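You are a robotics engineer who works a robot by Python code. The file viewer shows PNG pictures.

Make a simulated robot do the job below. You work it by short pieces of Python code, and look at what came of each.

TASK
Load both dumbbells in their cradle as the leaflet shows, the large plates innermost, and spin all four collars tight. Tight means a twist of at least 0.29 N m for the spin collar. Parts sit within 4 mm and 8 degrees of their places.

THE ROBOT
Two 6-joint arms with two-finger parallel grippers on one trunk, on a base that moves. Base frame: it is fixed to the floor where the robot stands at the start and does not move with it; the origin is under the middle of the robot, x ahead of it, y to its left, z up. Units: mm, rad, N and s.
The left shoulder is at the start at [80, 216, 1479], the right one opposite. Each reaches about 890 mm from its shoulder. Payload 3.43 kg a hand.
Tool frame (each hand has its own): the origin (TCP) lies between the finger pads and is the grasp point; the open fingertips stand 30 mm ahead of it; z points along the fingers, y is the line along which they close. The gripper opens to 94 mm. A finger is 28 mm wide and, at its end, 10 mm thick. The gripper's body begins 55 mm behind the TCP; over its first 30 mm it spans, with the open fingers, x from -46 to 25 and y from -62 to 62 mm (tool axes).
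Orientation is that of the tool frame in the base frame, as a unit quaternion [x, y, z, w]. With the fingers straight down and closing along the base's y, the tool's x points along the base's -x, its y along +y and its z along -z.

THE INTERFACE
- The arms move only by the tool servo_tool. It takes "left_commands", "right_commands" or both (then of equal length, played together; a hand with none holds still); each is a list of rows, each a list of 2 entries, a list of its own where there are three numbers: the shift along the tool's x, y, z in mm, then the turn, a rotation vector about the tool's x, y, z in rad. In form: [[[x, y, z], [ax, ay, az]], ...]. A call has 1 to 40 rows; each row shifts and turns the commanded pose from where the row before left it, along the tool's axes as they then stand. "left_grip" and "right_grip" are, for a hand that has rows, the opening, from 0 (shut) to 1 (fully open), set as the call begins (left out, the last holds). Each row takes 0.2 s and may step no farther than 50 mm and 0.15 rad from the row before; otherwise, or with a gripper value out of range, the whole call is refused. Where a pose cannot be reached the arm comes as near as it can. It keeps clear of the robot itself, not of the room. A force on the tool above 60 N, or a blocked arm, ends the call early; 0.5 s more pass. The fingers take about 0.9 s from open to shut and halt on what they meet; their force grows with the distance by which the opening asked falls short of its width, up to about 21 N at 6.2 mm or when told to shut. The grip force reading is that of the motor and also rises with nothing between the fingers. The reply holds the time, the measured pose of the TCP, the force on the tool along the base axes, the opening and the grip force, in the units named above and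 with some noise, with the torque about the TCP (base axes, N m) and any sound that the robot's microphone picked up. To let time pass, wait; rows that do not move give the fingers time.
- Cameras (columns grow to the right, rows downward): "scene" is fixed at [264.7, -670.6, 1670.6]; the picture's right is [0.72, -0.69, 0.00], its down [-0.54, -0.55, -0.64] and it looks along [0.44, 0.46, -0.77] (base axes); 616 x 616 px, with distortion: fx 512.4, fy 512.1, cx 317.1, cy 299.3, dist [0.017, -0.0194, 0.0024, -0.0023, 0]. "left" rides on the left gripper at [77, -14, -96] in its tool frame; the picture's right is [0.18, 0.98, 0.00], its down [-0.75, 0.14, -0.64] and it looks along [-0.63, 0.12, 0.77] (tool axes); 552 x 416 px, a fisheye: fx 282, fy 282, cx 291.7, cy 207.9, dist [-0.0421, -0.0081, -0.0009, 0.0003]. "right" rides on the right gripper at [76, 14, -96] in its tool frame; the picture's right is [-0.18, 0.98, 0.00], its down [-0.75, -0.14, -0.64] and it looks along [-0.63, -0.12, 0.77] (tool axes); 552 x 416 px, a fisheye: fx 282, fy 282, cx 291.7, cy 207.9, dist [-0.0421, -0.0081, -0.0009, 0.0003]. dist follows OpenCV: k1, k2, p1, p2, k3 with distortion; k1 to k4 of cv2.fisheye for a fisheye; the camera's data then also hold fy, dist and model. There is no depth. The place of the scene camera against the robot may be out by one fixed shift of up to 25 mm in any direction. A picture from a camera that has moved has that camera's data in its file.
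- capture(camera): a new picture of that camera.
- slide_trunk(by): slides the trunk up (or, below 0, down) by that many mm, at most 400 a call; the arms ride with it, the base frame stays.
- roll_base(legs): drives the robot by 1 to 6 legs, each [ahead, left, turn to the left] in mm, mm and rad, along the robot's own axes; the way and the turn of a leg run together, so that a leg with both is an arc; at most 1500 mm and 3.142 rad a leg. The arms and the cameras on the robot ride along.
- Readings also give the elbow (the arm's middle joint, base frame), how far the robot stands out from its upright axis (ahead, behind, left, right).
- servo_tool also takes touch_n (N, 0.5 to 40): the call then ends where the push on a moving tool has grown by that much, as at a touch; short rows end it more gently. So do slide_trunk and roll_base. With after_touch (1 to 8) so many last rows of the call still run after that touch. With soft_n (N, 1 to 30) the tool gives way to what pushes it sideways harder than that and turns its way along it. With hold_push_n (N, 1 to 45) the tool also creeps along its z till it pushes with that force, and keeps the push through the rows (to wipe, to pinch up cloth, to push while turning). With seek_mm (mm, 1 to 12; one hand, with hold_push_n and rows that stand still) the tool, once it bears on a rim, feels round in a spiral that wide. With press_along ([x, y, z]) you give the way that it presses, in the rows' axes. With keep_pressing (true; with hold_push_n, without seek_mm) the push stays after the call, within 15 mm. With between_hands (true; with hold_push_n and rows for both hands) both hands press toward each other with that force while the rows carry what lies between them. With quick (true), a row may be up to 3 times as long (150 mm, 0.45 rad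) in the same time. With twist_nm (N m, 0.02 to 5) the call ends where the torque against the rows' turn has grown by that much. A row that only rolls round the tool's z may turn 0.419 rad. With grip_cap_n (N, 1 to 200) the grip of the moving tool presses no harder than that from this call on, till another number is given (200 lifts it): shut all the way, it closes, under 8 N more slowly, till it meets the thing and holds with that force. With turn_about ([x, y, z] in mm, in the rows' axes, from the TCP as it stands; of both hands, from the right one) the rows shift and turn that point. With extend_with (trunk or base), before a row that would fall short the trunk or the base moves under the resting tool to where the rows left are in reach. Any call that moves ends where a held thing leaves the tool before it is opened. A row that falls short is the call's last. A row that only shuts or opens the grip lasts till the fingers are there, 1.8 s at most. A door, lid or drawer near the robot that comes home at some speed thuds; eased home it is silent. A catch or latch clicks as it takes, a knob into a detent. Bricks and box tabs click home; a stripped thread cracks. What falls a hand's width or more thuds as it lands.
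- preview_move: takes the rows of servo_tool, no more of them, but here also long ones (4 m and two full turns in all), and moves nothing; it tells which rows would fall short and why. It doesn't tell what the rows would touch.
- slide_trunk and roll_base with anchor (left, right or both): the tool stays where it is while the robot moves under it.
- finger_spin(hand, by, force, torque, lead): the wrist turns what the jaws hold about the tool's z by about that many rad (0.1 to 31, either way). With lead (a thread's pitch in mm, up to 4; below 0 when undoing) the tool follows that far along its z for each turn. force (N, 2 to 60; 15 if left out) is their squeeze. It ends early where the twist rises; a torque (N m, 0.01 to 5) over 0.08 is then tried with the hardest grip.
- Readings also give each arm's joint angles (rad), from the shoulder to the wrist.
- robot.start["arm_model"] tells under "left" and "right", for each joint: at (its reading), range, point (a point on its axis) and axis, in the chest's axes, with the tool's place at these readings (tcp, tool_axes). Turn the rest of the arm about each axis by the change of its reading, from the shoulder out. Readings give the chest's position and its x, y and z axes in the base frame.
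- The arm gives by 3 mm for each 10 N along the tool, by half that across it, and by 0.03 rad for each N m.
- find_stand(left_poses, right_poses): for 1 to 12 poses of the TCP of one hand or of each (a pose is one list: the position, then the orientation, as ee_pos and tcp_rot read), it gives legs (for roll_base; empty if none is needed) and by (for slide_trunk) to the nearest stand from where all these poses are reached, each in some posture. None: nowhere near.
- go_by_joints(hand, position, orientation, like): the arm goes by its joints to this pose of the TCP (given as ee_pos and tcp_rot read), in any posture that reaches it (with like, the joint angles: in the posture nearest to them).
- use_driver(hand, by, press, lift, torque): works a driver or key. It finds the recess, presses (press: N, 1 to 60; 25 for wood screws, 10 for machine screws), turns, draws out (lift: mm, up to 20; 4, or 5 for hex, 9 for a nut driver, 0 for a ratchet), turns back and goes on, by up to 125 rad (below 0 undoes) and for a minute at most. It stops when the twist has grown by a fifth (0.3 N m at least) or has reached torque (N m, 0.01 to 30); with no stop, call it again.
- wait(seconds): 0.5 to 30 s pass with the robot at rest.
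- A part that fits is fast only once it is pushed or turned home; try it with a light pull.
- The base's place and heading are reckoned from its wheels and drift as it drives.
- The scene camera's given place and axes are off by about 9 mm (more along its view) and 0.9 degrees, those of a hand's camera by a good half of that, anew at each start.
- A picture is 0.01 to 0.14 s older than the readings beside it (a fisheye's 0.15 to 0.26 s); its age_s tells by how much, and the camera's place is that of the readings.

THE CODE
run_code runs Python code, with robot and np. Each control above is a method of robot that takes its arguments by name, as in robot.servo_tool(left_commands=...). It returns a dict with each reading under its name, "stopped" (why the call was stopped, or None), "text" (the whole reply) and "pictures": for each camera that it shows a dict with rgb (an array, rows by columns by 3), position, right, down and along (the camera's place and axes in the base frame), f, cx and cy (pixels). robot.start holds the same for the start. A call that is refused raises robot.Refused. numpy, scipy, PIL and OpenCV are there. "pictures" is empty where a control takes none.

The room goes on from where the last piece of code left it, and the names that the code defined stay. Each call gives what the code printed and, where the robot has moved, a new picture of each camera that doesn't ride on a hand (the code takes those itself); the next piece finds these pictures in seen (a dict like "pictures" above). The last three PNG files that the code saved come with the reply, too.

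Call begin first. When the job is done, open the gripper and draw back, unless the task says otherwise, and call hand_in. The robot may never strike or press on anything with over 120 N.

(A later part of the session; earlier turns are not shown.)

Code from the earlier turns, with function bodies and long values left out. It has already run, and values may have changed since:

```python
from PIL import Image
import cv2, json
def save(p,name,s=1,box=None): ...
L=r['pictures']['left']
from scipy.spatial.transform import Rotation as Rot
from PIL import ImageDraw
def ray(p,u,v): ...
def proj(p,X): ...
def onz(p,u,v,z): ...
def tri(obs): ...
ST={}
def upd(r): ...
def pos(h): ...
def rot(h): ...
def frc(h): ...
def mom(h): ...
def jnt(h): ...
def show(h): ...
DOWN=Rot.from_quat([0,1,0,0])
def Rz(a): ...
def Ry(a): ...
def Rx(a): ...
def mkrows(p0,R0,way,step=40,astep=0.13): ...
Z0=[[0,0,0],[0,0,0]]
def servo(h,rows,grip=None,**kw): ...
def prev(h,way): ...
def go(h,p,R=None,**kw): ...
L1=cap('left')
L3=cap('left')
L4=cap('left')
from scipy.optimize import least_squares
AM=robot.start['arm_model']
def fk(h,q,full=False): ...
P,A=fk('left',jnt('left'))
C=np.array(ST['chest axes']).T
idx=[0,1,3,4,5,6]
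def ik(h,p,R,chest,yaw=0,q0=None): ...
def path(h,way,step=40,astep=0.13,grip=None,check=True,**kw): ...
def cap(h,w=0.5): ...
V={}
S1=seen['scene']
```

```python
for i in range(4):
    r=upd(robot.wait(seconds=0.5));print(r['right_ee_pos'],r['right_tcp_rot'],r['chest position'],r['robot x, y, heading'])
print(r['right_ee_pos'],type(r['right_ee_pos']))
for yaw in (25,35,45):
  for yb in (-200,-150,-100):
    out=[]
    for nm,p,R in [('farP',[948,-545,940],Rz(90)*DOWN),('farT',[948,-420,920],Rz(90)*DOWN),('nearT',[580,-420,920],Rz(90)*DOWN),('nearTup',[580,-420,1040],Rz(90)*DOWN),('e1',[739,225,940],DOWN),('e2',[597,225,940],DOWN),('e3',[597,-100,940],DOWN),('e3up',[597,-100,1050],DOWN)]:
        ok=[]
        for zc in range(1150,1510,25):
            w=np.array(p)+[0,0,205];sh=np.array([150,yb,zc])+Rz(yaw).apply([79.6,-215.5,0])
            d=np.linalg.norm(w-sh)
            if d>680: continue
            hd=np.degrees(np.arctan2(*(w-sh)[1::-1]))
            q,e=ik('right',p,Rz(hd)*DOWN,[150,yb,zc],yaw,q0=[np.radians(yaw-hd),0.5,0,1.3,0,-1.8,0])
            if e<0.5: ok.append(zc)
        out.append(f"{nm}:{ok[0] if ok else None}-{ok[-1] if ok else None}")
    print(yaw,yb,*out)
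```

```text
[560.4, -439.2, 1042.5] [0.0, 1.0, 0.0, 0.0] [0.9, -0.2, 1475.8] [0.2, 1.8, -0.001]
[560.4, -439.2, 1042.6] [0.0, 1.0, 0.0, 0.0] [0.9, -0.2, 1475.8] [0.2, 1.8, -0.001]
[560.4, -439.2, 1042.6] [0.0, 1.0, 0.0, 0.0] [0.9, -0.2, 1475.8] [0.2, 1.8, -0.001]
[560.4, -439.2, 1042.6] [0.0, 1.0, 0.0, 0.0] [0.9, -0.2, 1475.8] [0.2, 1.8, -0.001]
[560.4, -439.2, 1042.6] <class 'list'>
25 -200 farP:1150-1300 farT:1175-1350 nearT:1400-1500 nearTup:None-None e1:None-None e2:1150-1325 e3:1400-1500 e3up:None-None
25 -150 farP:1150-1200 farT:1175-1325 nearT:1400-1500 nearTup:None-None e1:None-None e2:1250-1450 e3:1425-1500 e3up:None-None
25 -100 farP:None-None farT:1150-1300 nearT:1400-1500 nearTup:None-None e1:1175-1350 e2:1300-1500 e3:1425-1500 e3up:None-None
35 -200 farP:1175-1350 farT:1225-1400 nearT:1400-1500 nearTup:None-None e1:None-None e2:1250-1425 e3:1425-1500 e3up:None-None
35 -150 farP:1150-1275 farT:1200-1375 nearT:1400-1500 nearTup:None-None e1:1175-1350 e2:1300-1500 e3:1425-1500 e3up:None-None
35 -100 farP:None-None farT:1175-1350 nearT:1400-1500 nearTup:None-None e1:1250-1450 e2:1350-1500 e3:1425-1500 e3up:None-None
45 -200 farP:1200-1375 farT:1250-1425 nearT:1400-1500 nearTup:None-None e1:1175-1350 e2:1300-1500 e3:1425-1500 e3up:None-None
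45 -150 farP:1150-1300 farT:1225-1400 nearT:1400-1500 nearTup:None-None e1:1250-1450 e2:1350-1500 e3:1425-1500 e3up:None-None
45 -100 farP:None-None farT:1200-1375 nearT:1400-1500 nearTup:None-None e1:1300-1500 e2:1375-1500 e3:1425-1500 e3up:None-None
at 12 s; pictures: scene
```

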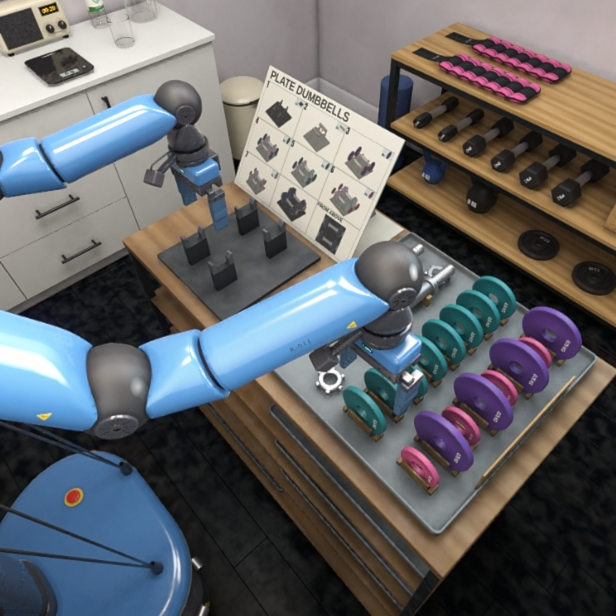

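```python
print('cabinet',onz(S1,0,315,0),onz(S1,130,240,0))
go('right',[500,-437,1060],Ry(-20)*DOWN);show('right')
r=upd(robot.roll_base(legs=[[0,-140,0],[0,0,np.radians(37)]]));print(r['text'])
```

```text
cabinet [ 234.32  1168.136    0.   ] [ 848.534 1188.812   -0.   ]
t=13.0 right p [ 498.8 -435.7 1058.9] z [ 0.347  0.004 -0.938] y [-0.001  1.     0.004] F [-0.1 -0.3 -0.4] M [ 0.   -0.01  0.  ] gap 93.9 gf 0.0 stop None
time_s: 16.3
left_ee_pos: [452.7, 281.7, 1018.3]
left_tcp_rot: [-0.324, 0.946, 0.001, 0.0]
left_force: [-0.2, 0.3, 0.0]
left_moment: [0.04, 0.02, 0.01]
left_finger_gap: 93.8
left_grip_force: 0.0
left_joint angles: [-0.281, 0.618, 0.0, 1.131, 0.0, -1.747, 0.279]
left_elbow: [153.6, 167.3, 1204.1]
right_ee_pos: [663.2, -180.9, 1058.9]
right_tcp_rot: [-0.319, 0.932, 0.057, 0.164]
right_force: [0.4, 0.4, -0.1]
right_moment: [-0.01, 0.02, 0.03]
right_finger_gap: 93.9
right_grip_force: 0.0
right_joint angles: [0.564, 0.223, 0.0, 1.848, 0.19, -1.772, -0.499]
right_elbow: [314.4, -253.7, 1131.1]
trunk travel left (down, up): [-809.0, 31.0]
robot x, y, heading: [-1.6, -144.1, 0.659]
stands out: [665.0, 393.0, 354.0, 499.0]
chest position: [1.8, -145.2, 1477.5]
chest axes: [[0.7896, 0.6136, 0.0], [-0.6136, 0.7896, 0.001], [0.0006, -0.0008, 1.0]]
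at 16 s; pictures: scene
```

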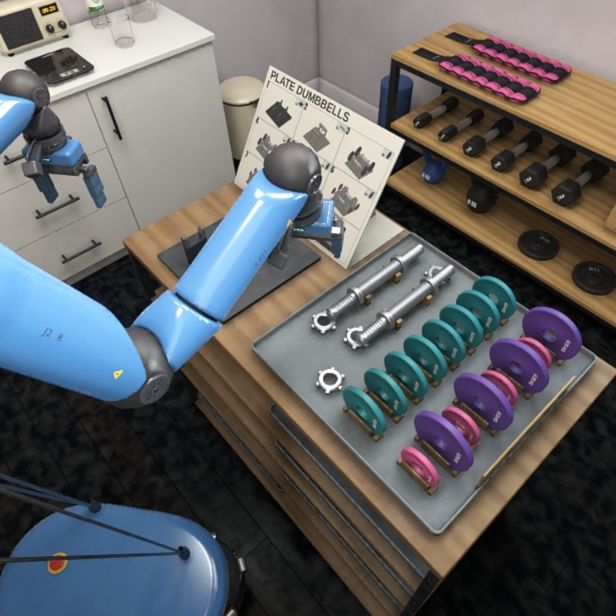

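```python
S2=seen['scene']
for z in (0,100,200,300):
    print(z,onz(S2,244,563,z),onz(S2,240,590,z),onz(S2,222,545,z),onz(S2,200,525,z))
print('shelf edges')
for z in (50,100,150,200,820): print(z,onz(S2,197,402,z),onz(S2,300,510,z),onz(S2,380,600,z))
print(onz(S2,123,241,823),onz(S2,441,578,823))
save(S2,'s.png',3,(100,350,460,616))
```

```text
0 [ 368.364 -253.782    0.   ] [ 316.182 -300.811    0.   ] [ 351.704 -168.972    0.   ] [337.813 -75.75    0.   ]
100 [ 362.165 -278.727  100.   ] [ 313.106 -322.94   100.   ] [ 346.502 -198.993  100.   ] [ 333.442 -111.351  100.   ]
200 [ 355.966 -303.671  200.   ] [ 310.031 -345.069  200.   ] [ 341.3   -229.014  200.   ] [ 329.072 -146.952  200.   ]
300 [ 349.767 -328.615  300.   ] [ 306.955 -367.198  300.   ] [ 336.098 -259.035  300.   ] [ 324.701 -182.553  300.   ]
shelf edges
50 [568.642 250.292  50.   ] [ 579.584 -270.418   50.   ] [ 575.995 -599.284   50.   ]
100 [559.268 221.883 100.   ] [ 569.872 -282.761  100.   ] [ 566.394 -601.481  100.   ]
150 [549.893 193.474 150.   ] [ 560.16  -295.105  150.   ] [ 556.793 -603.678  150.   ]
200 [540.519 165.065 200.   ] [ 550.448 -307.449  200.   ] [ 547.192 -605.875  200.   ]
820 [ 424.277 -187.206  820.   ] [ 430.02 -460.51  820.  ] [ 428.136 -633.121  820.   ]
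[547.407 281.33  823.   ] [ 513.5   -677.142  823.   ]
at 16 s; pictures: s.png
```

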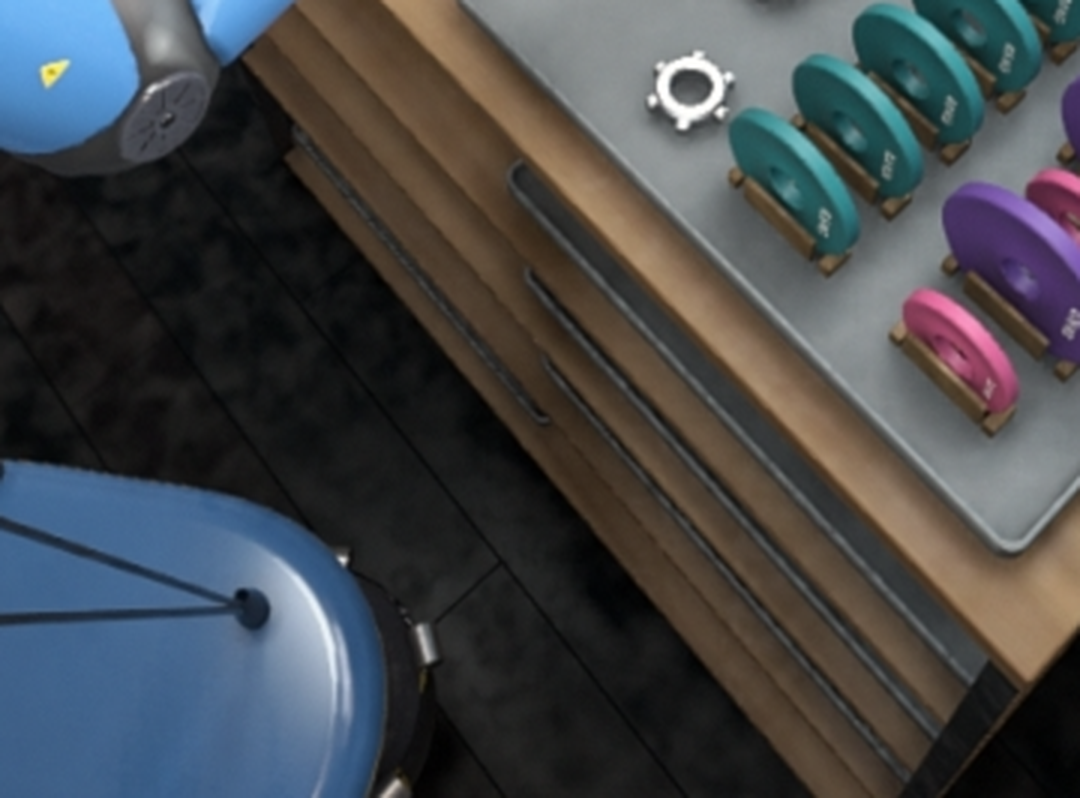

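```python
def roll(dx,dy,dth=0,**kw):
    th=ST['robot x, y, heading'][2]
    a=np.cos(th)*dx+np.sin(th)*dy;l=-np.sin(th)*dx+np.cos(th)*dy
    r=upd(robot.roll_base(legs=[[float(a),float(l),float(dth)]],**kw));print('base',r['robot x, y, heading'],r['stopped']);return r
r=roll(135,-10);print(r['text'])
```

```text
base [137.2, -153.6, 0.654] None
time_s: 18.2
left_ee_pos: [584.2, 275.1, 1019.6]
left_tcp_rot: [-0.323, 0.946, 0.0, 0.002]
left_force: [-1.1, -0.8, 0.3]
left_moment: [0.01, 0.02, 0.03]
left_finger_gap: 93.8
left_grip_force: 0.1
left_joint angles: [-0.281, 0.618, 0.0, 1.131, -0.002, -1.747, 0.279]
left_elbow: [287.1, 158.0, 1200.4]
right_ee_pos: [794.2, -190.3, 1060.6]
right_tcp_rot: [-0.32, 0.931, 0.057, 0.165]
right_force: [-0.4, -0.9, 0.9]
right_moment: [-0.01, 0.01, 0.02]
right_finger_gap: 93.9
right_grip_force: 0.0
right_joint angles: [0.564, 0.223, 0.0, 1.848, 0.19, -1.772, -0.499]
right_elbow: [446.1, -262.1, 1128.0]
trunk travel left (down, up): [-809.0, 31.0]
robot x, y, heading: [137.2, -153.6, 0.654]
stands out: [662.0, 347.0, 376.0, 496.0]
chest position: [131.6, -153.2, 1477.5]
chest axes: [[0.7905, 0.6125, 0.0022], [-0.6125, 0.7905, -0.0017], [-0.0028, 0.0, 1.0]]
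at 18 s; pictures: scene
```

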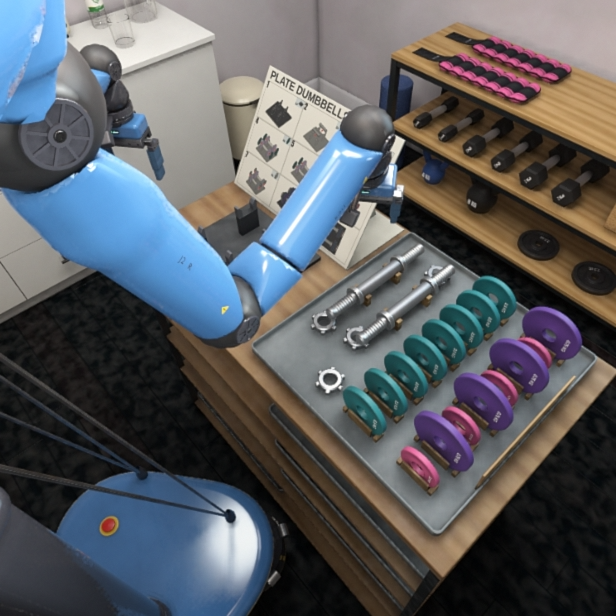

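```python
def trunk(z):
    by=z-ST['chest position'][2]
    while abs(by)>3:
        b=float(np.clip(by,-390,390));r=upd(robot.slide_trunk(by=b));by-=b
        if r['stopped']:print('trunk',r['stopped']);break
trunk(1503);print(ST['chest position'],ST['trunk travel left (down, up)'])
V={}
def view(k,p,R,h='right'):
    try: go(h,p,R)
    except RuntimeError as e: print(k,e);return
    V[k]=cap(h);print(k,pos(h)-p,np.degrees((rot(h)*R.inv()).as_rotvec()),ST['chest position'])
view('a',[790,-210,1040],DOWN)
view('b',[790,-210,1040],Rz(90)*DOWN)
view('c',[850,-300,1040],Rz(45)*DOWN)
view('d',[850,-300,1040],Rz(-45)*DOWN)
view('e',[850,-400,1040],Rz(-90)*DOWN)
view('f',[720,-400,1040],Rz(-90)*DOWN)
view('g',[720,-480,1040],DOWN)
def sheet(ks,name,s=1.5,n=2):
    ims=[Image.fromarray(V[k]['rgb'][:300]).resize((int(552*s),int(300*s)),Image.LANCZOS) for k in ks]
    w,hh=ims[0].size;o=Image.new('RGB',(w*n,hh*((len(ims)+n-1)//n)))
    for i,(k,im) in enumerate(zip(ks,ims)):
        ImageDraw.Draw(im).text((5,5),k,fill=(255,255,0));o.paste(im,((i%n)*w,(i//n)*hh))
    o.save(name)
sheet(list(V)[:4],'a.png');sheet(list(V)[4:],'b.png')
```

```text
[137.7, -151.5, 1502.0] [-834.0, 6.0]
a [-3.   0.6  2.3] [-0.229 -0.229  0.   ] [137.3, -152.6, 1501.4]
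b [ 0.1 -0.5 -0.9] [ 0.324  0.486 -0.324] [137.1, -152.6, 1501.4]
c [ 1.  -0.6  1.1] [-0.124 -0.299  0.028] [137.2, -152.7, 1501.4]
d [ 0.2  1.9 -1.1] [-0.212  0.088  0.333] [137.0, -152.6, 1501.4]
e [-0.9 -0.1  0.8] [0.243 0.243 0.081] [137.1, -152.6, 1501.4]
f [ 1.3 -2.2 -1.8] [ 0.081 -0.243 -0.162] [136.6, -152.7, 1501.4]
g [-0.9  2.8 -0.7] [ 0.    -0.115 -0.344] [137.1, -152.8, 1501.4]
at 39 s; pictures: scene, a.png, b.png
```

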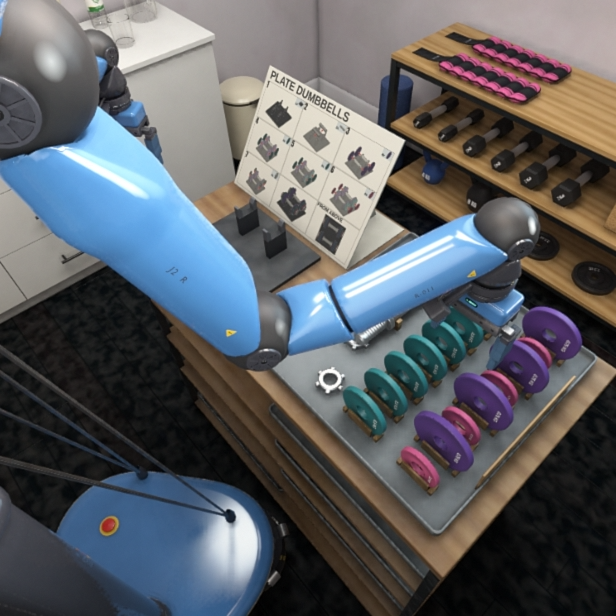

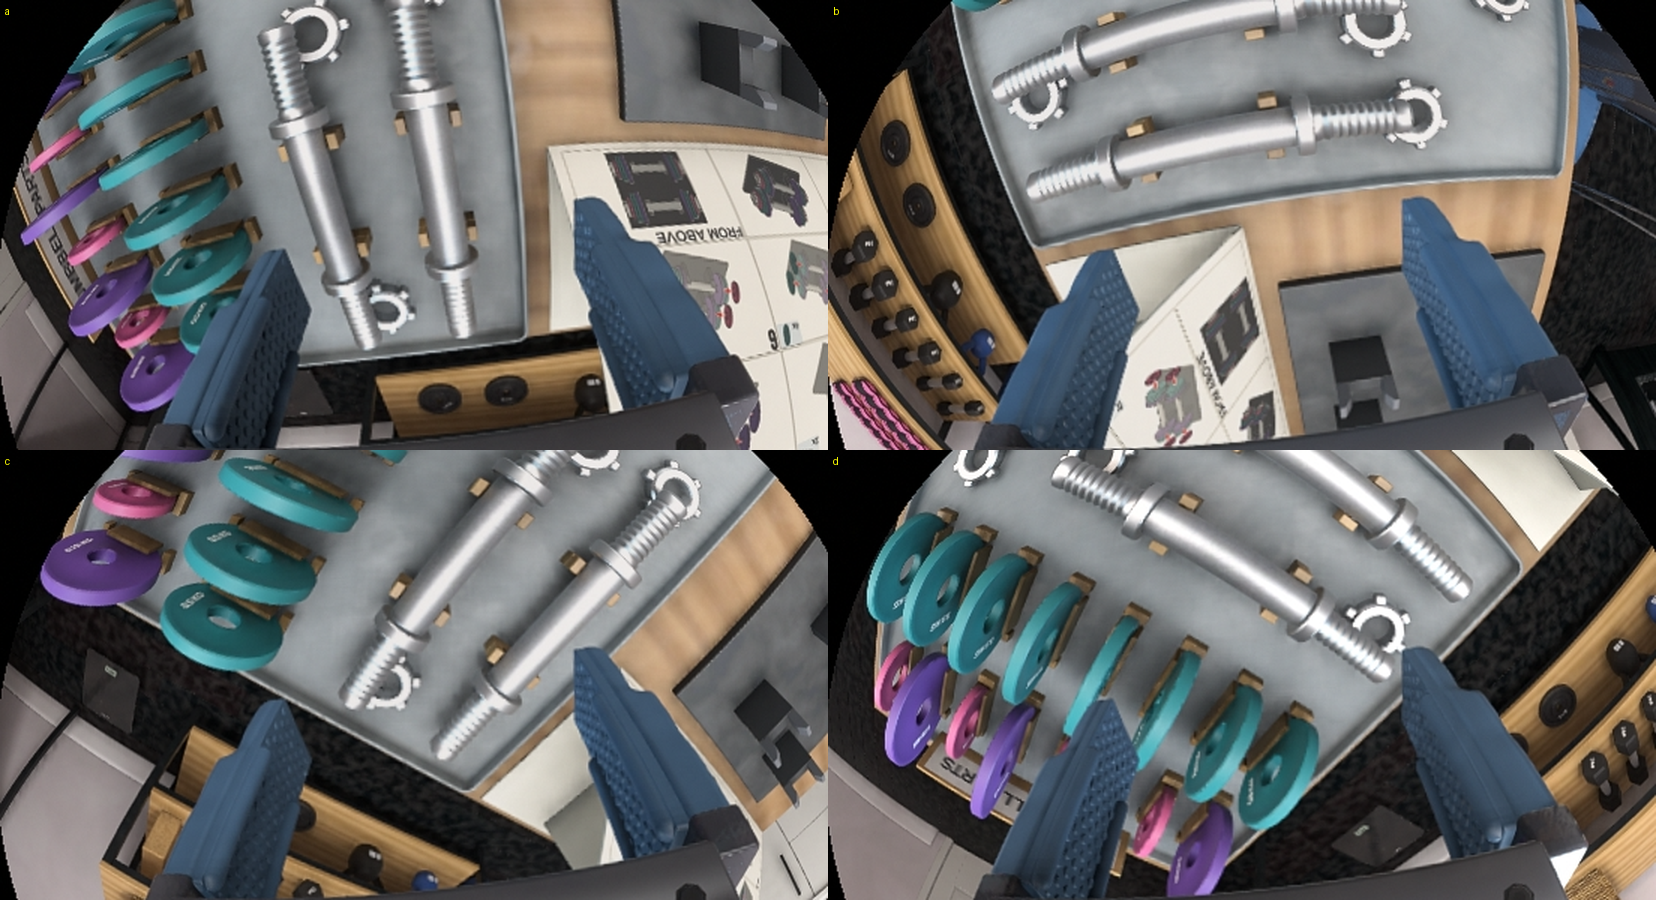

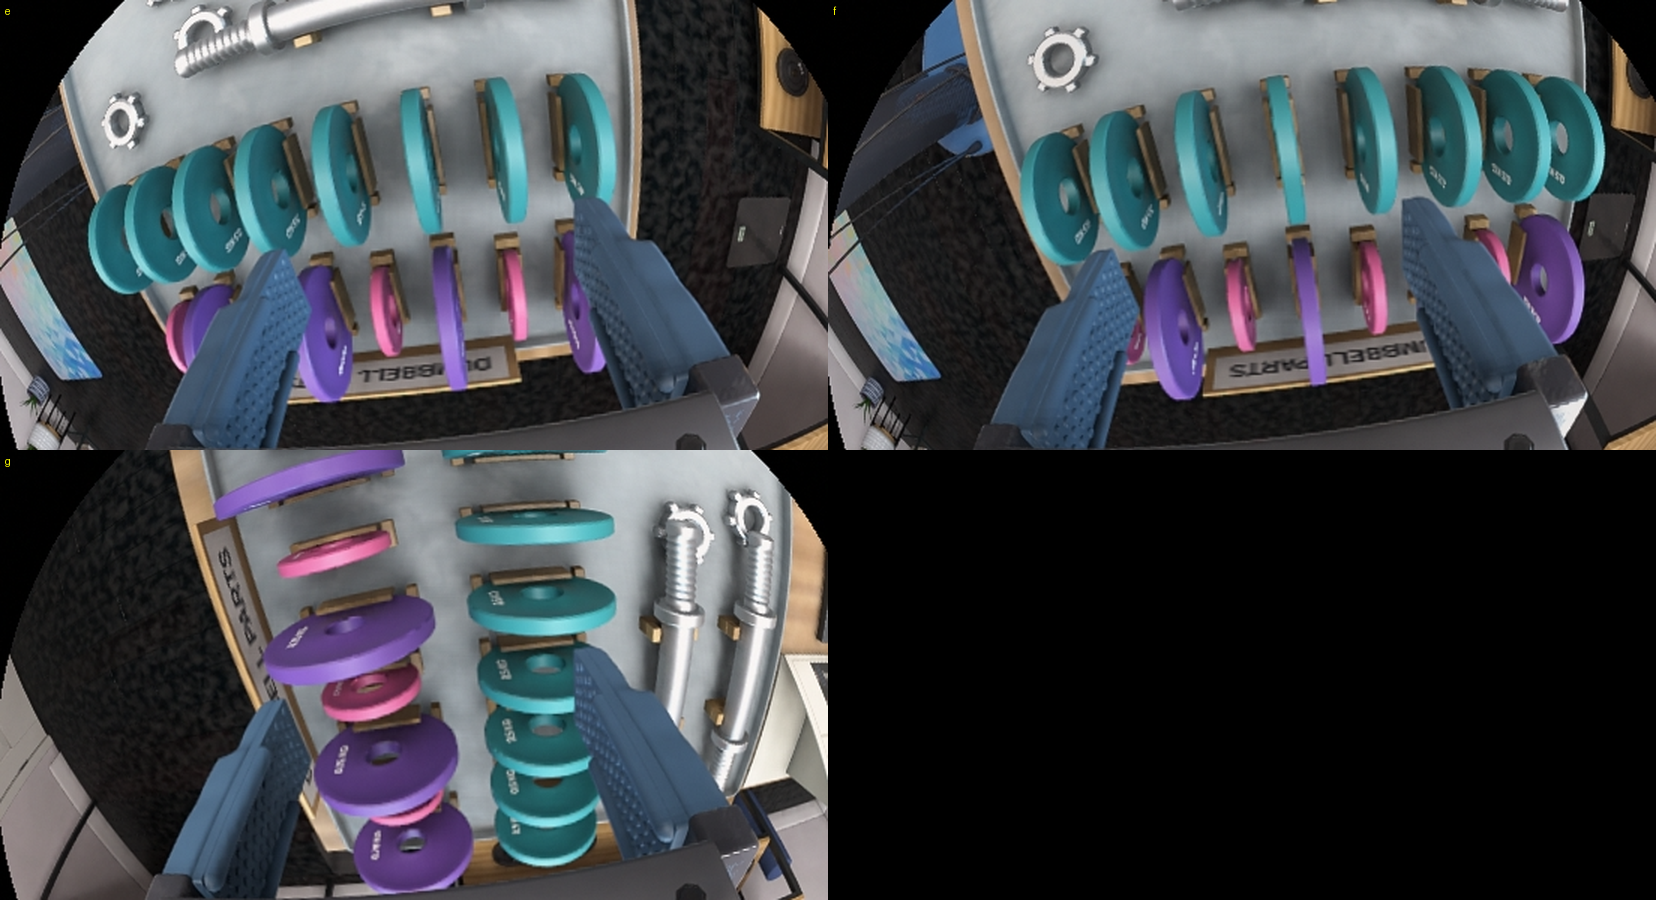

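```python
def trim(h,p,R,n=2,tol=0.3,atol=0.003,verbose=False,**kw):
    p=np.array(p,float)
    for i in range(n):
        d=p-pos(h);dv=(rot(h).inv()*R).as_rotvec()
        if verbose: print(' err',d,np.degrees(dv))
        if np.linalg.norm(d)<tol and np.linalg.norm(dv)<atol: break
        if np.linalg.norm(dv)<atol: dv=dv*0
        r=servo(h,[[rot(h).inv().apply(d).tolist(),dv.tolist()],Z0],**kw)
        if r['stopped']: print('trim stop',r['stopped']);break
    if verbose: print(' err',p-pos(h),np.degrees((rot(h).inv()*R).as_rotvec()))
trim('right',[720,-480,1040],DOWN,n=4,verbose=True)
go('left',[480,400,1040],Rz(37)*DOWN)
view('h',[720,-150,1040],Rz(45)*DOWN)
trim('right',[720,-150,1040],Rz(45)*DOWN,n=4,verbose=True)
view('i',[730,-50,1040],Rz(30)*Ry(-25)*DOWN)
view('j',[740,60,1040],Ry(-25)*DOWN)
view('k',[700,60,1040],DOWN)
view('l',[640,100,1040],Rz(-45)*DOWN)
view('m',[670,40,1040],Rz(90)*DOWN)
view('n',[760,0,1020],Rz(-30)*Rx(20)*Ry(-20)*DOWN)
view('o',[760,-20,1060],Rz(20)*Ry(-45)*DOWN)
sheet([k for k in 'hijk' if k in V],'a.png');sheet([k for k in 'lmno' if k in V],'b.png')
```

```text
err [ 0.9 -2.8  0.7] [ 0.     0.115 -0.344]
 err [ 1.4  0.7 -1. ] [0.    0.    0.229]
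 err [-1.2 -0.7  1. ] [0.    0.    0.229]
 err [ 0.7  0.4 -0.7] [-0.115  0.115 -0.229]
 err [ 0.7  0.1 -0.2] [0.    0.115 0.229]
h [ 1.3 -1.5  2. ] [-0.194  0.168 -0.333] [137.1, -152.1, 1501.4]
 err [-1.3  1.5 -2. ] [-0.018 -0.256 -0.333]
 err [-0.4  0.4 -0.2] [0.23  0.343 0.178]
 err [-0.9  0.1  0.1] [ 0.132 -0.318  0.178]
 err [ 0.9 -2.6  0.8] [-0.212 -0.088 -0.227]
 err [-1.2  1.4  0.5] [-0.212 -0.088 -0.227]
i [-0.4  1.4  2.8] [0.363 0.336 0.144] [136.9, -152.3, 1501.4]
j [-1.4  0.1 -1.4] [ 0.05  -0.431 -0.224] [137.3, -152.2, 1502.6]
k [0.8 0.6 0.2] [-0.115  0.229  0.115] [136.6, -151.8, 1501.7]
l [-1.9 -0.6 -1.5] [ 0.062 -0.15   0.333] [136.5, -151.8, 1501.7]
m [ 1.5 -0.5  0.4] [-0.243  0.405  0.081] [136.6, -151.7, 1501.7]
n [ 0.  -0.7 -1.1] [ 0.174 -0.351 -0.109] [136.6, -151.8, 1501.7]
o [-1.5 -0.5  2.5] [ 0.102  0.118 -0.122] [136.5, -151.8, 1501.7]
at 67 s; pictures: scene, a.png, b.png
```

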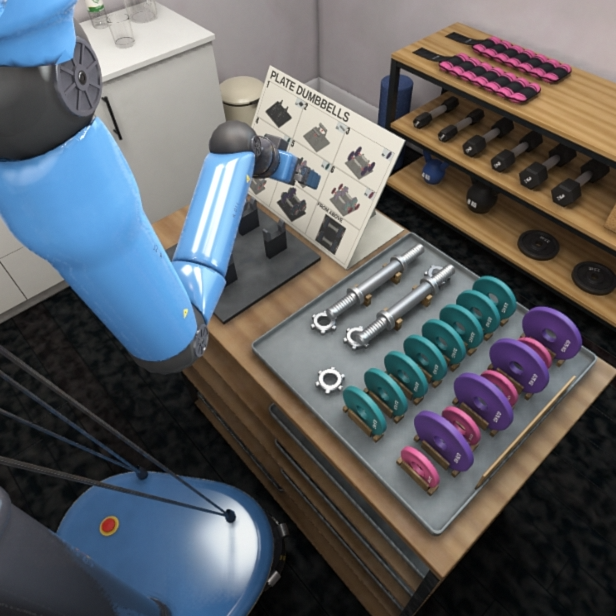

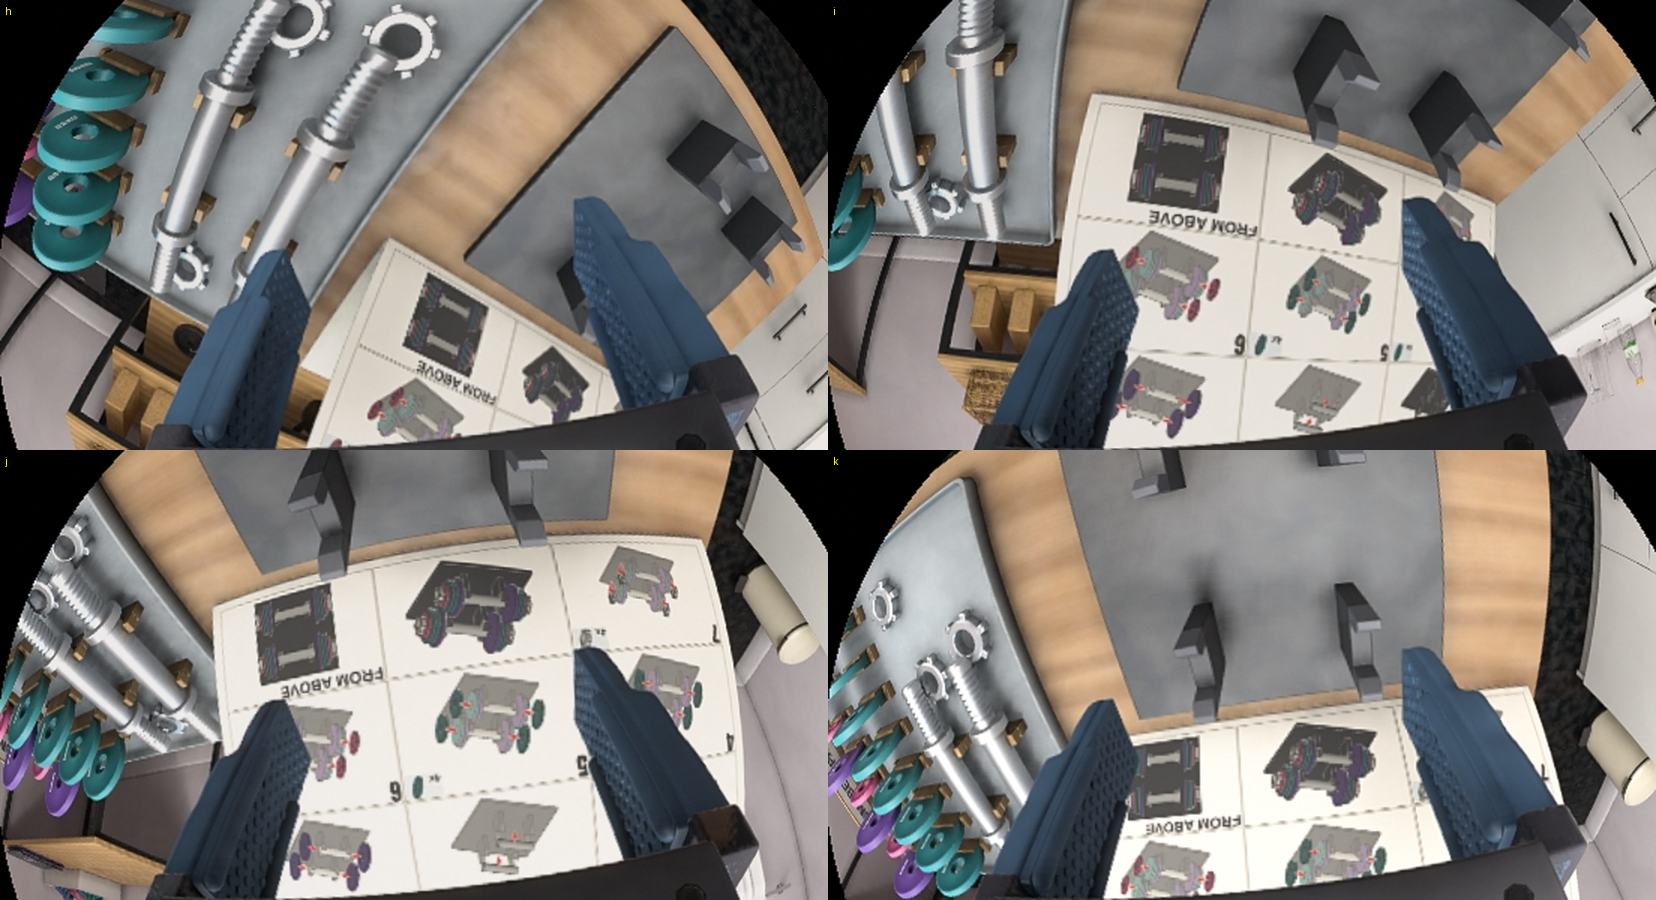

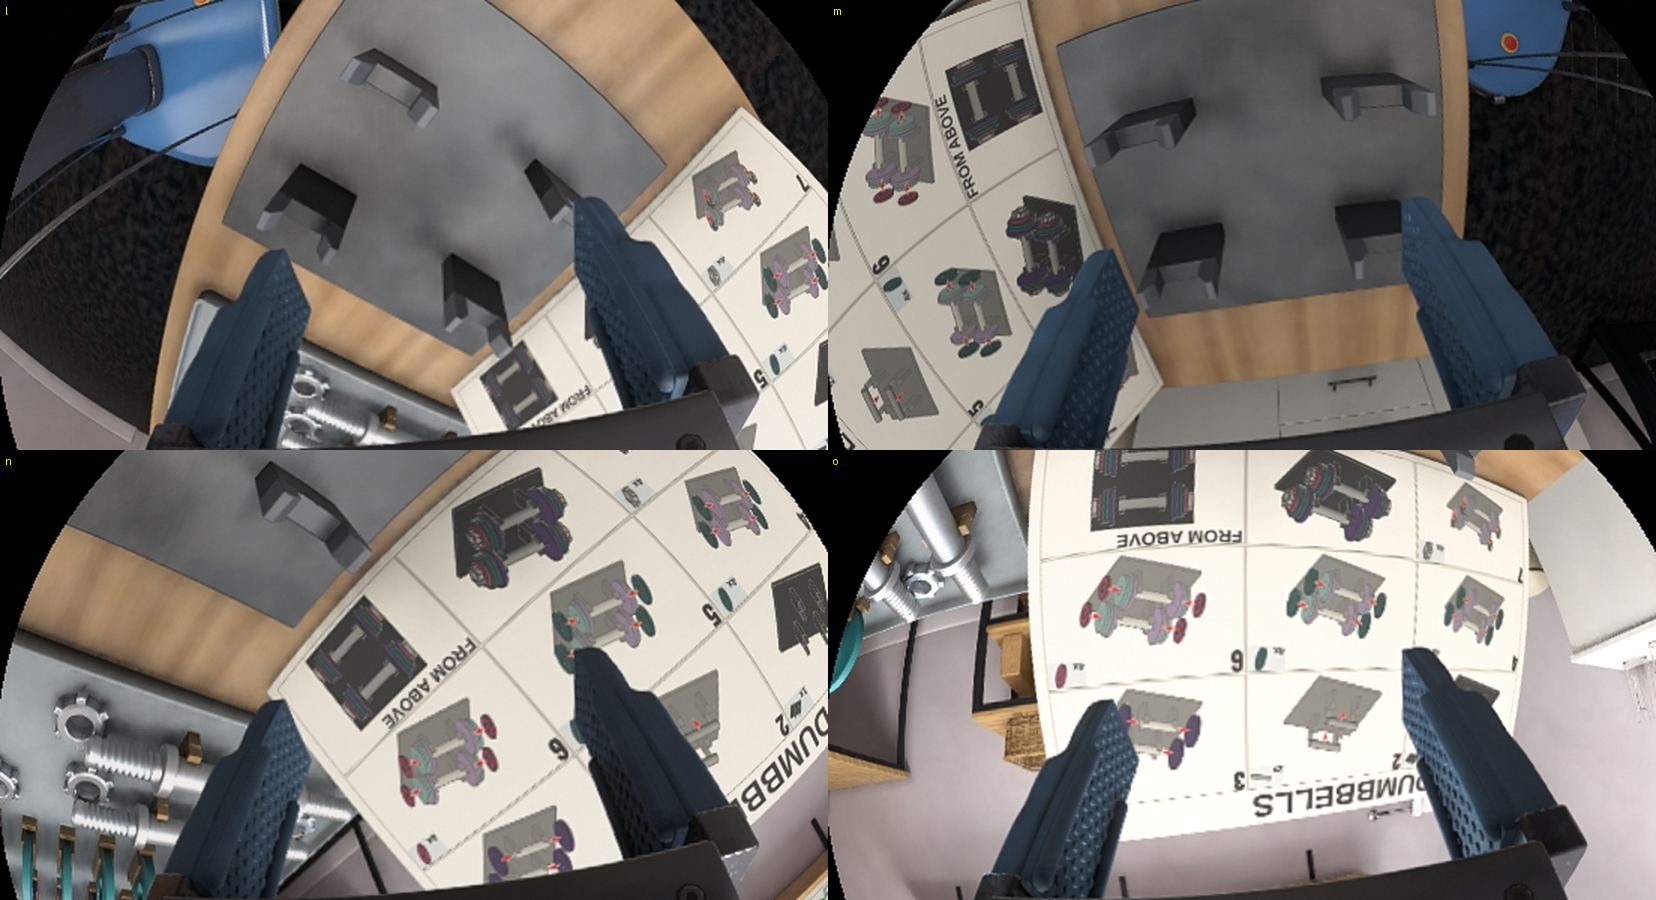

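```python
def sp(k,x,y,s=1.5): return (V[k],((x%828)+.5)/s-.5,((y%450)+.5)/s-.5)
BR,e=tri([sp('i',1091,94),sp('j',214,607),sp('h',389,238),sp('n',268,692)]);print(BR,e)
BL,e=tri([sp('j',701,539),sp('m',1163,387),sp('l',743,107)]);print(BL,e)
D6,e=tri([sp('i',1241,347),sp('j',395,791),sp('o',1237,660),sp('n',559,751)]);print(D6,e)
eu=(BR-BL)/np.linalg.norm(BR-BL);ev=D6-BL-eu*((D6-BL)@eu);ev/=np.linalg.norm(ev);print(eu,ev)
def gmask(h):
    m=np.ones((416,552),np.uint8)
    if h=='right': poly=[(60,416),(90,280),(110,278),(140,200),(178,162),(192,162),(212,205),(200,250),(185,293),(410,270),(388,215),(378,180),(378,127),(402,127),(425,152),(442,156),(478,232),(500,232),(512,300),(552,416)]
    else: poly=[(60,416),(75,265),(90,218),(108,213),(152,145),(170,142),(186,120),(209,120),(209,185),(187,240),(386,265),(368,195),(384,153),(402,153),(425,185),(440,190),(468,258),(484,262),(495,330),(552,416)]
    cv2.fillPoly(m,[np.array(poly,np.int32)],0)
    yy,xx=np.mgrid[:416,:552];m[np.hypot(xx-291.7,yy-207.9)>278]=0
    return m
GM={h:gmask(h) for h in('left','right')}
def rect(p,O,a,b,w,hh,res,mask=True):
    uu,vv=np.meshgrid(np.arange(w),np.arange(hh));X=O+res*uu.reshape(-1,1)*a+res*vv.reshape(-1,1)*b
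    uv=proj(p,X).reshape(hh,w,2).astype(np.float32)
    im=cv2.remap(p['rgb'],uv[...,0],uv[...,1],cv2.INTER_CUBIC)
    if not mask: return im
    m=cv2.remap(GM[p['h']],uv[...,0],uv[...,1],cv2.INTER_NEAREST,borderValue=0)
    return im,m
LO=BL+ev*300
RI={k:rect(V[k],LO,eu,-ev,410,300,1.0) for k in 'ahijklmno'}
o=np.vstack([np.hstack([RI[k][0]*RI[k][1][...,None] for k in row]) for row in('ahi','jkl','mno')]);save(o,'a.png')
```

```text
[ 817.056 -132.465  829.719] [2.233 2.288 6.503 3.863]
[830.87  295.905 828.837] [6.548 8.431 1.943]
[909.717   4.468 979.411] [3.06  0.638 2.151 0.558]
[-0.032 -0.999  0.002] [ 0.507 -0.015  0.862]
at 67 s; pictures: a.png
```

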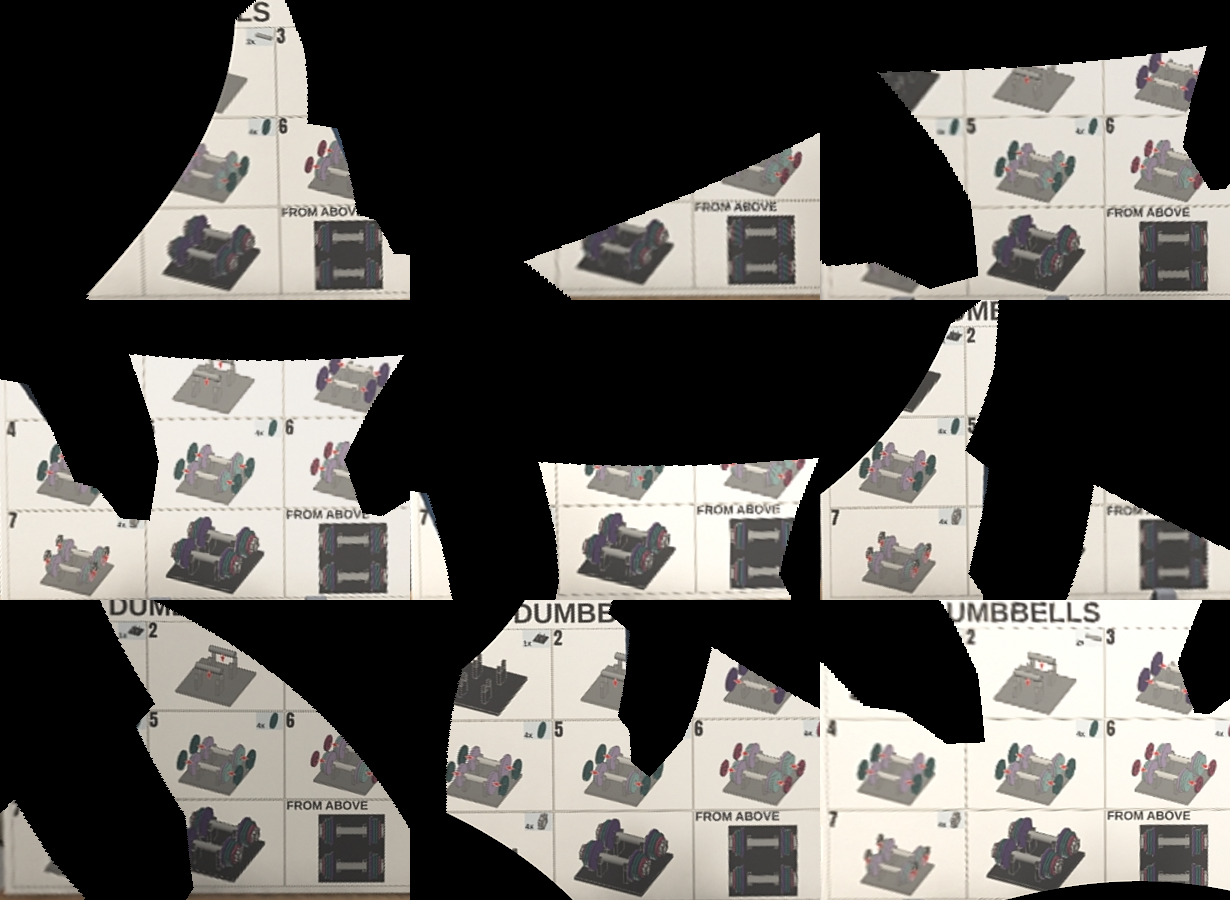

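```python
go('right',[760,-330,1060],Rz(20)*Ry(-15)*DOWN)
view('L5',[660,200,1040],Rz(-20)*Ry(-20)*DOWN,'left')
view('L6',[750,140,1030],Rz(-40)*Ry(-40)*DOWN,'left')
view('L7',[760,60,1040],Rz(20)*Ry(-45)*DOWN,'left')
view('L8',[690,40,1040],Rz(45)*Ry(-15)*DOWN,'left')
view('L9',[640,60,1040],Rz(80)*DOWN,'left')
view('L10',[640,60,1040],Rz(0)*DOWN,'left')
view('L11',[640,120,1040],Rz(-60)*DOWN,'left')
view('L12',[720,100,1020],Rz(-30)*Rx(-20)*Ry(-35)*DOWN,'left')
go('left',[500,350,1040],Rz(20)*DOWN)
sheet([k for k in V if k[0]=='L'],'a.png',s=1,n=3)
```

```text
L5 [0.2 2.1 1.3] [-0.244  0.047  0.19 ] [136.4, -151.8, 1501.7]
L6 [ 2.6 -2.1  0.1] [-0.063  0.109  0.272] [137.1, -152.0, 1501.7]
L7 [-2.5  0.7 -1.5] [-0.044 -0.274 -0.213] [136.9, -153.0, 1502.3]
L8 [ 1.  -0.2  0.4] [ 0.357  0.098 -0.109] [137.0, -153.0, 1502.3]
L9 [0.7 2.  0.9] [-0.337 -0.133  0.022] [136.9, -152.9, 1502.3]
L10 [-1.5 -1.2 -1. ] [0.115 0.    0.   ] [137.0, -153.0, 1502.3]
L11 [1.7 0.5 0. ] [ 0.057  0.099 -0.001] [136.9, -152.9, 1502.3]
L12 [-1.4  0.2 -0.4] [-0.026  0.158  0.032] [137.1, -152.9, 1502.3]
at 92 s; pictures: scene, a.png
```

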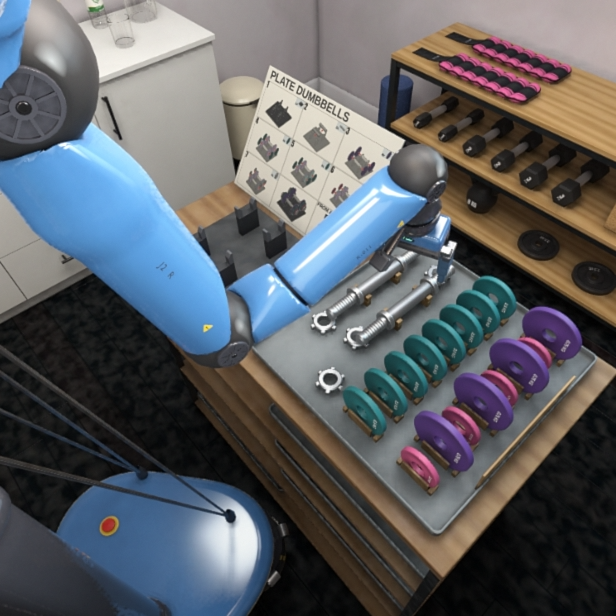

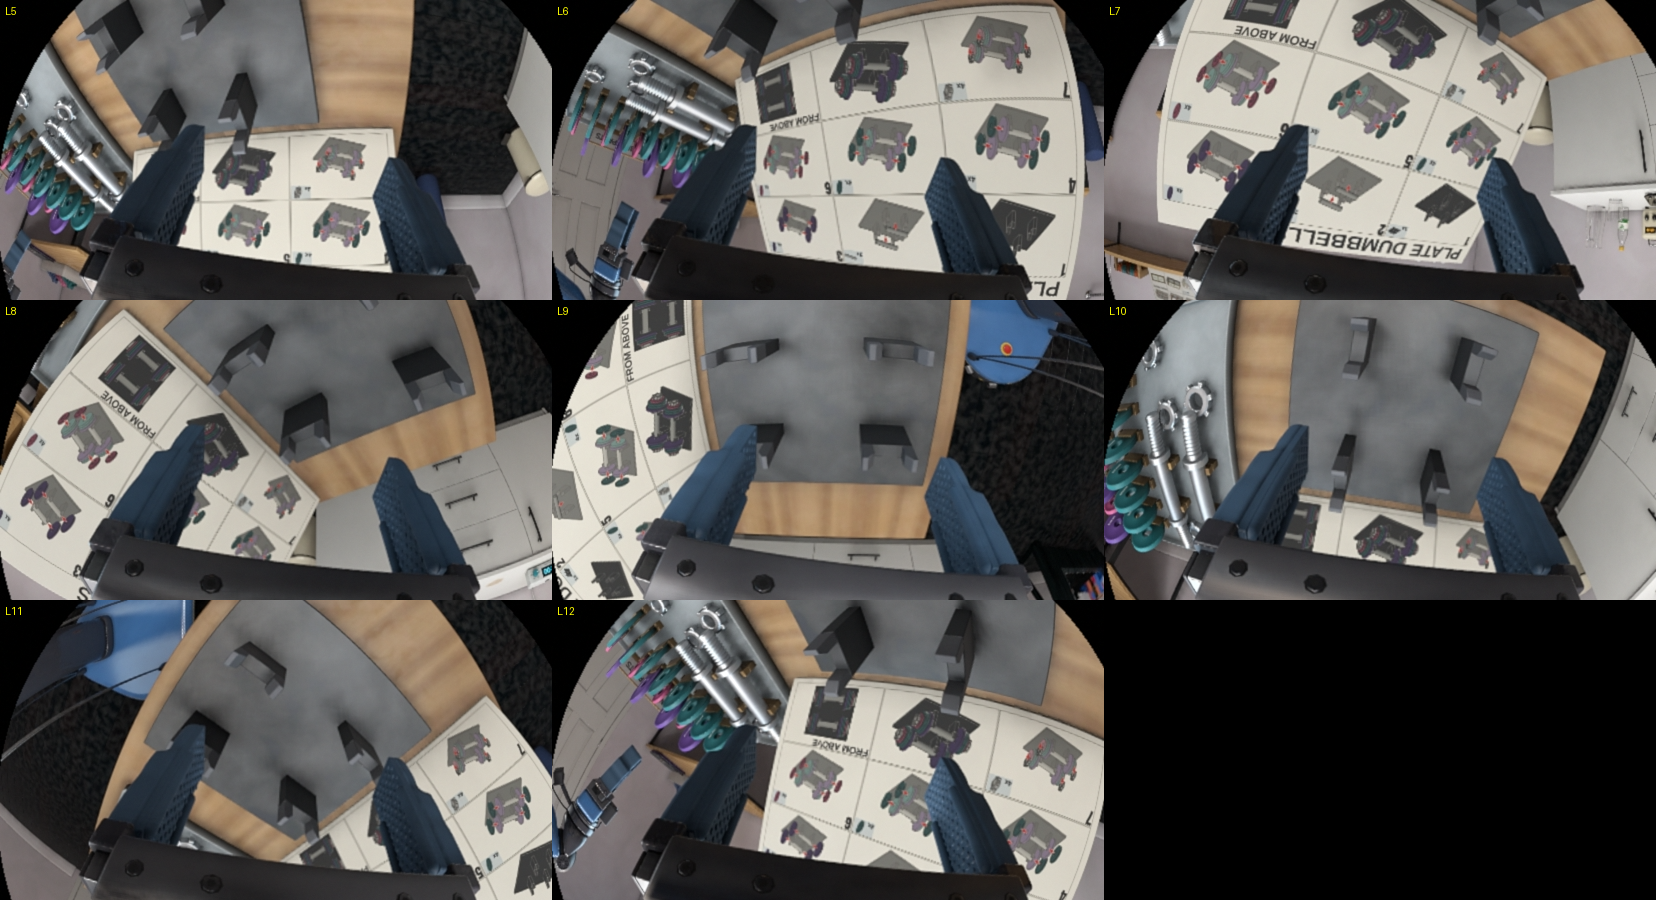

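```python
CAL={'left':np.zeros(6),'right':np.zeros(6),'scene':np.zeros(6)}
def cal(p,c=None):
    h=p.get('h','scene');c=CAL[h] if c is None else c
    A=np.c_[p['right'],p['down'],p['along']];u,s,vt=np.linalg.svd(A);A=u@vt
    B=A@Rot.from_rotvec(c[3:]).as_matrix();q=dict(p)
    q['position']=np.array(p['position'])+A@c[:3];q['right'],q['down'],q['along']=B.T
    return q
KS=list('abhijklmno')+[k for k in V if k[0]=='L']
def match(srch):
    G={};M={}
    for k in KS:
        im,m=rect(cal(V[k]),LO,eu,-ev,420,295,1.0);G[k]=cv2.GaussianBlur(cv2.cvtColor(im,cv2.COLOR_RGB2GRAY).astype(np.float32),(0,0),1.0);M[k]=m
    tr=[];hw=15
    for y in range(22,275,18):
      for x in range(22,400,18):
        vis=[k for k in KS if M[k][y-hw:y+hw+1,x-hw:x+hw+1].all()]
        if len(vis)<3: continue
        def sc(k):
            uv=proj(V[k],[LO+eu*x-ev*y,LO+eu*(x+1)-ev*y,LO+eu*x-ev*(y+1)]);return np.linalg.svd(uv[1:]-uv[0])[1][-1]
        vis=[k for k in vis if sc(k)>0.55]
        if len(vis)<3: continue
        ref=max(vis,key=sc);T=G[ref][y-hw:y+hw+1,x-hw:x+hw+1]
        gy,gx=np.gradient(T);ew=np.linalg.eigvalsh([[np.mean(gx*gx),np.mean(gx*gy)],[np.mean(gx*gy),np.mean(gy*gy)]])
        if ew[0]<12: continue
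        ob=[]
        for k in vis:
            Gp=np.pad(G[k],srch,mode='edge');W=Gp[y-hw:y+hw+1+2*srch,x-hw:x+hw+1+2*srch]
            c=cv2.matchTemplate(W,T,cv2.TM_CCOEFF_NORMED);j,i=np.unravel_index(c.argmax(),c.shape)
            if c[j,i]<0.93 or not(0<i<2*srch and 0<j<2*srch): continue
            dx=i-srch+.5*(c[j,i-1]-c[j,i+1])/(c[j,i-1]-2*c[j,i]+c[j,i+1]);dy=j-srch+.5*(c[j-1,i]-c[j+1,i])/(c[j-1,i]-2*c[j,i]+c[j+1,i])
            ob.append((k,proj(cal(V[k]),LO+eu*(x+dx)-ev*(y+dy))[0]))
        if len(ob)>=3: tr.append(ob)
    return tr
def camray(k,uv):
    p=dict(V[k]);p.update(position=[0,0,0],right=[1,0,0],down=[0,1,0],along=[0,0,1]);return ray(p,*uv)[1]
def ba(tr,perview=False):
    ti=np.array([i for i,t in enumerate(tr) for o in t]);ki=np.array([KS.index(o[0]) for t in tr for o in t]);D=np.array([camray(*o) for t in tr for o in t])
    n0=np.cross(eu,ev);cnt=np.bincount(ti)
    def f(x,ret=False):
        C={'left':x[:6],'right':x[6:12]};n=n0+x[12]*eu+x[13]*ev;n/=np.linalg.norm(n);O=LO+n0*x[14]
        ps=[cal(V[k],C[V[k]['h']]+(x[15+6*i:21+6*i] if perview else 0)) for i,k in enumerate(KS)]
        o=np.array([p['position'] for p in ps])[ki];A=np.array([np.c_[p['right'],p['down'],p['along']] for p in ps])[ki]
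        d=np.einsum('nij,nj->ni',A,D);t=((O-o)@n)/(d@n);X=o+d*t[:,None]
        Xm=np.stack([np.bincount(ti,X[:,j])/cnt for j in range(3)],1)[ti]
        r=np.cross(Xm-o,d)/np.abs(t)[:,None]*282
        if ret: return r,O,n
        pri=np.r_[x[:3]/5,x[3:6]/.01,x[6:9]/5,x[9:12]/.01]*.3
        if perview: pri=np.r_[pri,(x[15:].reshape(-1,6)/[.5,.5,.5,.002,.002,.002]).ravel()*.5]
        return np.r_[r.ravel(),pri]
    x0=np.r_[CAL['left'],CAL['right'],0,0,0,np.zeros(6*len(KS) if perview else 0)]
    s=least_squares(f,x0,loss='soft_l1',f_scale=0.7,x_scale='jac');r,O,n=f(s.x,True);e=np.linalg.norm(r,axis=1)
    print('n',len(tr),len(ti),'rms',np.sqrt(np.mean(e**2)),'med',np.median(e));print(s.x[:6],s.x[6:12],s.x[12:15])
    print({k:(int((ki==i).sum()),round(float(np.median(e[ki==i])),2)) for i,k in enumerate(KS) if (ki==i).any()})
    return s.x,O,n
for srch in (14,5):
    tr=match(srch);x,O,n=ba(tr);CAL['left']=x[:6];CAL['right']=x[6:12]
    LO=O;eu=eu-n*(eu@n);eu/=np.linalg.norm(eu);ev=np.cross(n,eu)
x2,_,_=ba(tr,True);print(x2[15:].reshape(-1,6)*[1,1,1,1e3,1e3,1e3])
```

```text
n 165 1124 rms 0.716313831219439 med 0.6260096212713759
[ 2.458  1.529  3.243 -0.    -0.017 -0.004] [ 2.623 -2.685  9.233  0.004  0.006 -0.001] [ 0.01  -0.002  1.06 ]
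{'a': (17, 0.57), 'b': (4, 0.89), 'h': (19, 0.44), 'i': (86, 0.5), 'j': (104, 0.93), 'k': (42, 0.41), 'l': (39, 0.73), 'm': (50, 0.65), 'n': (115, 0.5), 'o': (103, 1.0), 'L5': (55, 0.63), 'L6': (115, 0.61), 'L7': (130, 0.39), 'L8': (52, 0.81), 'L9': (61, 0.31), 'L10': (5, 0.53), 'L11': (46, 0.61), 'L12': (81, 0.75)}
n 162 1118 rms 0.7016512124293978 med 0.622640405328929
[ 2.329  1.552  3.209  0.    -0.017 -0.004] [ 2.561 -2.672  9.457  0.005  0.006 -0.001] [ 0.001  0.001 -0.11 ]
{'a': (21, 0.58), 'b': (3, 0.85), 'h': (22, 0.34), 'i': (83, 0.52), 'j': (91, 0.97), 'k': (37, 0.37), 'l': (35, 0.73), 'm': (66, 0.48), 'n': (117, 0.48), 'o': (103, 0.98), 'L5': (52, 0.65), 'L6': (108, 0.57), 'L7': (125, 0.38), 'L8': (61, 0.78), 'L9': (62, 0.35), 'L10': (5, 0.51), 'L11': (41, 0.62), 'L12': (86, 0.76)}
n 162 1118 rms 0.14365100127509453 med 0.10036975071667659
[ 0.59   1.373  2.329  0.001 -0.013 -0.002] [ 1.256 -2.632 10.574  0.006  0.009  0.001] [-0.001 -0.005  0.799]
{'a': (21, 0.09), 'b': (3, 0.11), 'h': (22, 0.1), 'i': (83, 0.1), 'j': (91, 0.12), 'k': (37, 0.13), 'l': (35, 0.08), 'm': (66, 0.08), 'n': (117, 0.09), 'o': (103, 0.11), 'L5': (52, 0.1), 'L6': (108, 0.11), 'L7': (125, 0.09), 'L8': (61, 0.09), 'L9': (62, 0.1), 'L10': (5, 0.25), 'L11': (41, 0.1), 'L12': (86, 0.09)}
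[[-0.002  0.118 -0.014  0.322 -0.038  1.433]
 [-0.08  -0.039 -0.009  0.151 -0.388  0.163]
 [-0.084 -0.011 -0.003  0.06  -0.346  0.448]
 [-0.134  0.092  0.488 -0.818 -0.83   0.583]
 [-0.72   0.623 -0.902 -0.981 -1.042  0.709]
 [ 0.037  0.295  0.332 -1.253  0.29   0.886]
 [ 0.296 -0.342 -0.306  0.61   2.241 -1.417]
 [-0.078  0.288 -0.399  0.344 -0.7   -1.487]
 [ 0.344 -0.283  0.311  0.51   0.921 -0.415]
 [ 0.283 -1.172  0.267  1.037  0.433 -1.044]
 [ 0.101  0.23   0.457 -1.362  0.804  1.078]
 [-0.122  0.406 -0.494 -1.919  0.733 -1.315]
 [ 0.38   0.247 -0.522 -0.573  0.301 -0.956]
 [ 0.255 -0.332 -0.119  0.922  0.76   1.93 ]
 [ 0.16   0.127  0.077 -0.753  1.485  0.058]
 [-0.213 -0.069  0.012  0.463 -1.509  0.106]
 [-0.858 -0.116 -0.027  2.002 -2.801  0.804]
 [ 0.039 -0.566  0.723  1.254 -0.697 -1.728]]
at 92 s; pictures: none, as the robot has not moved
```

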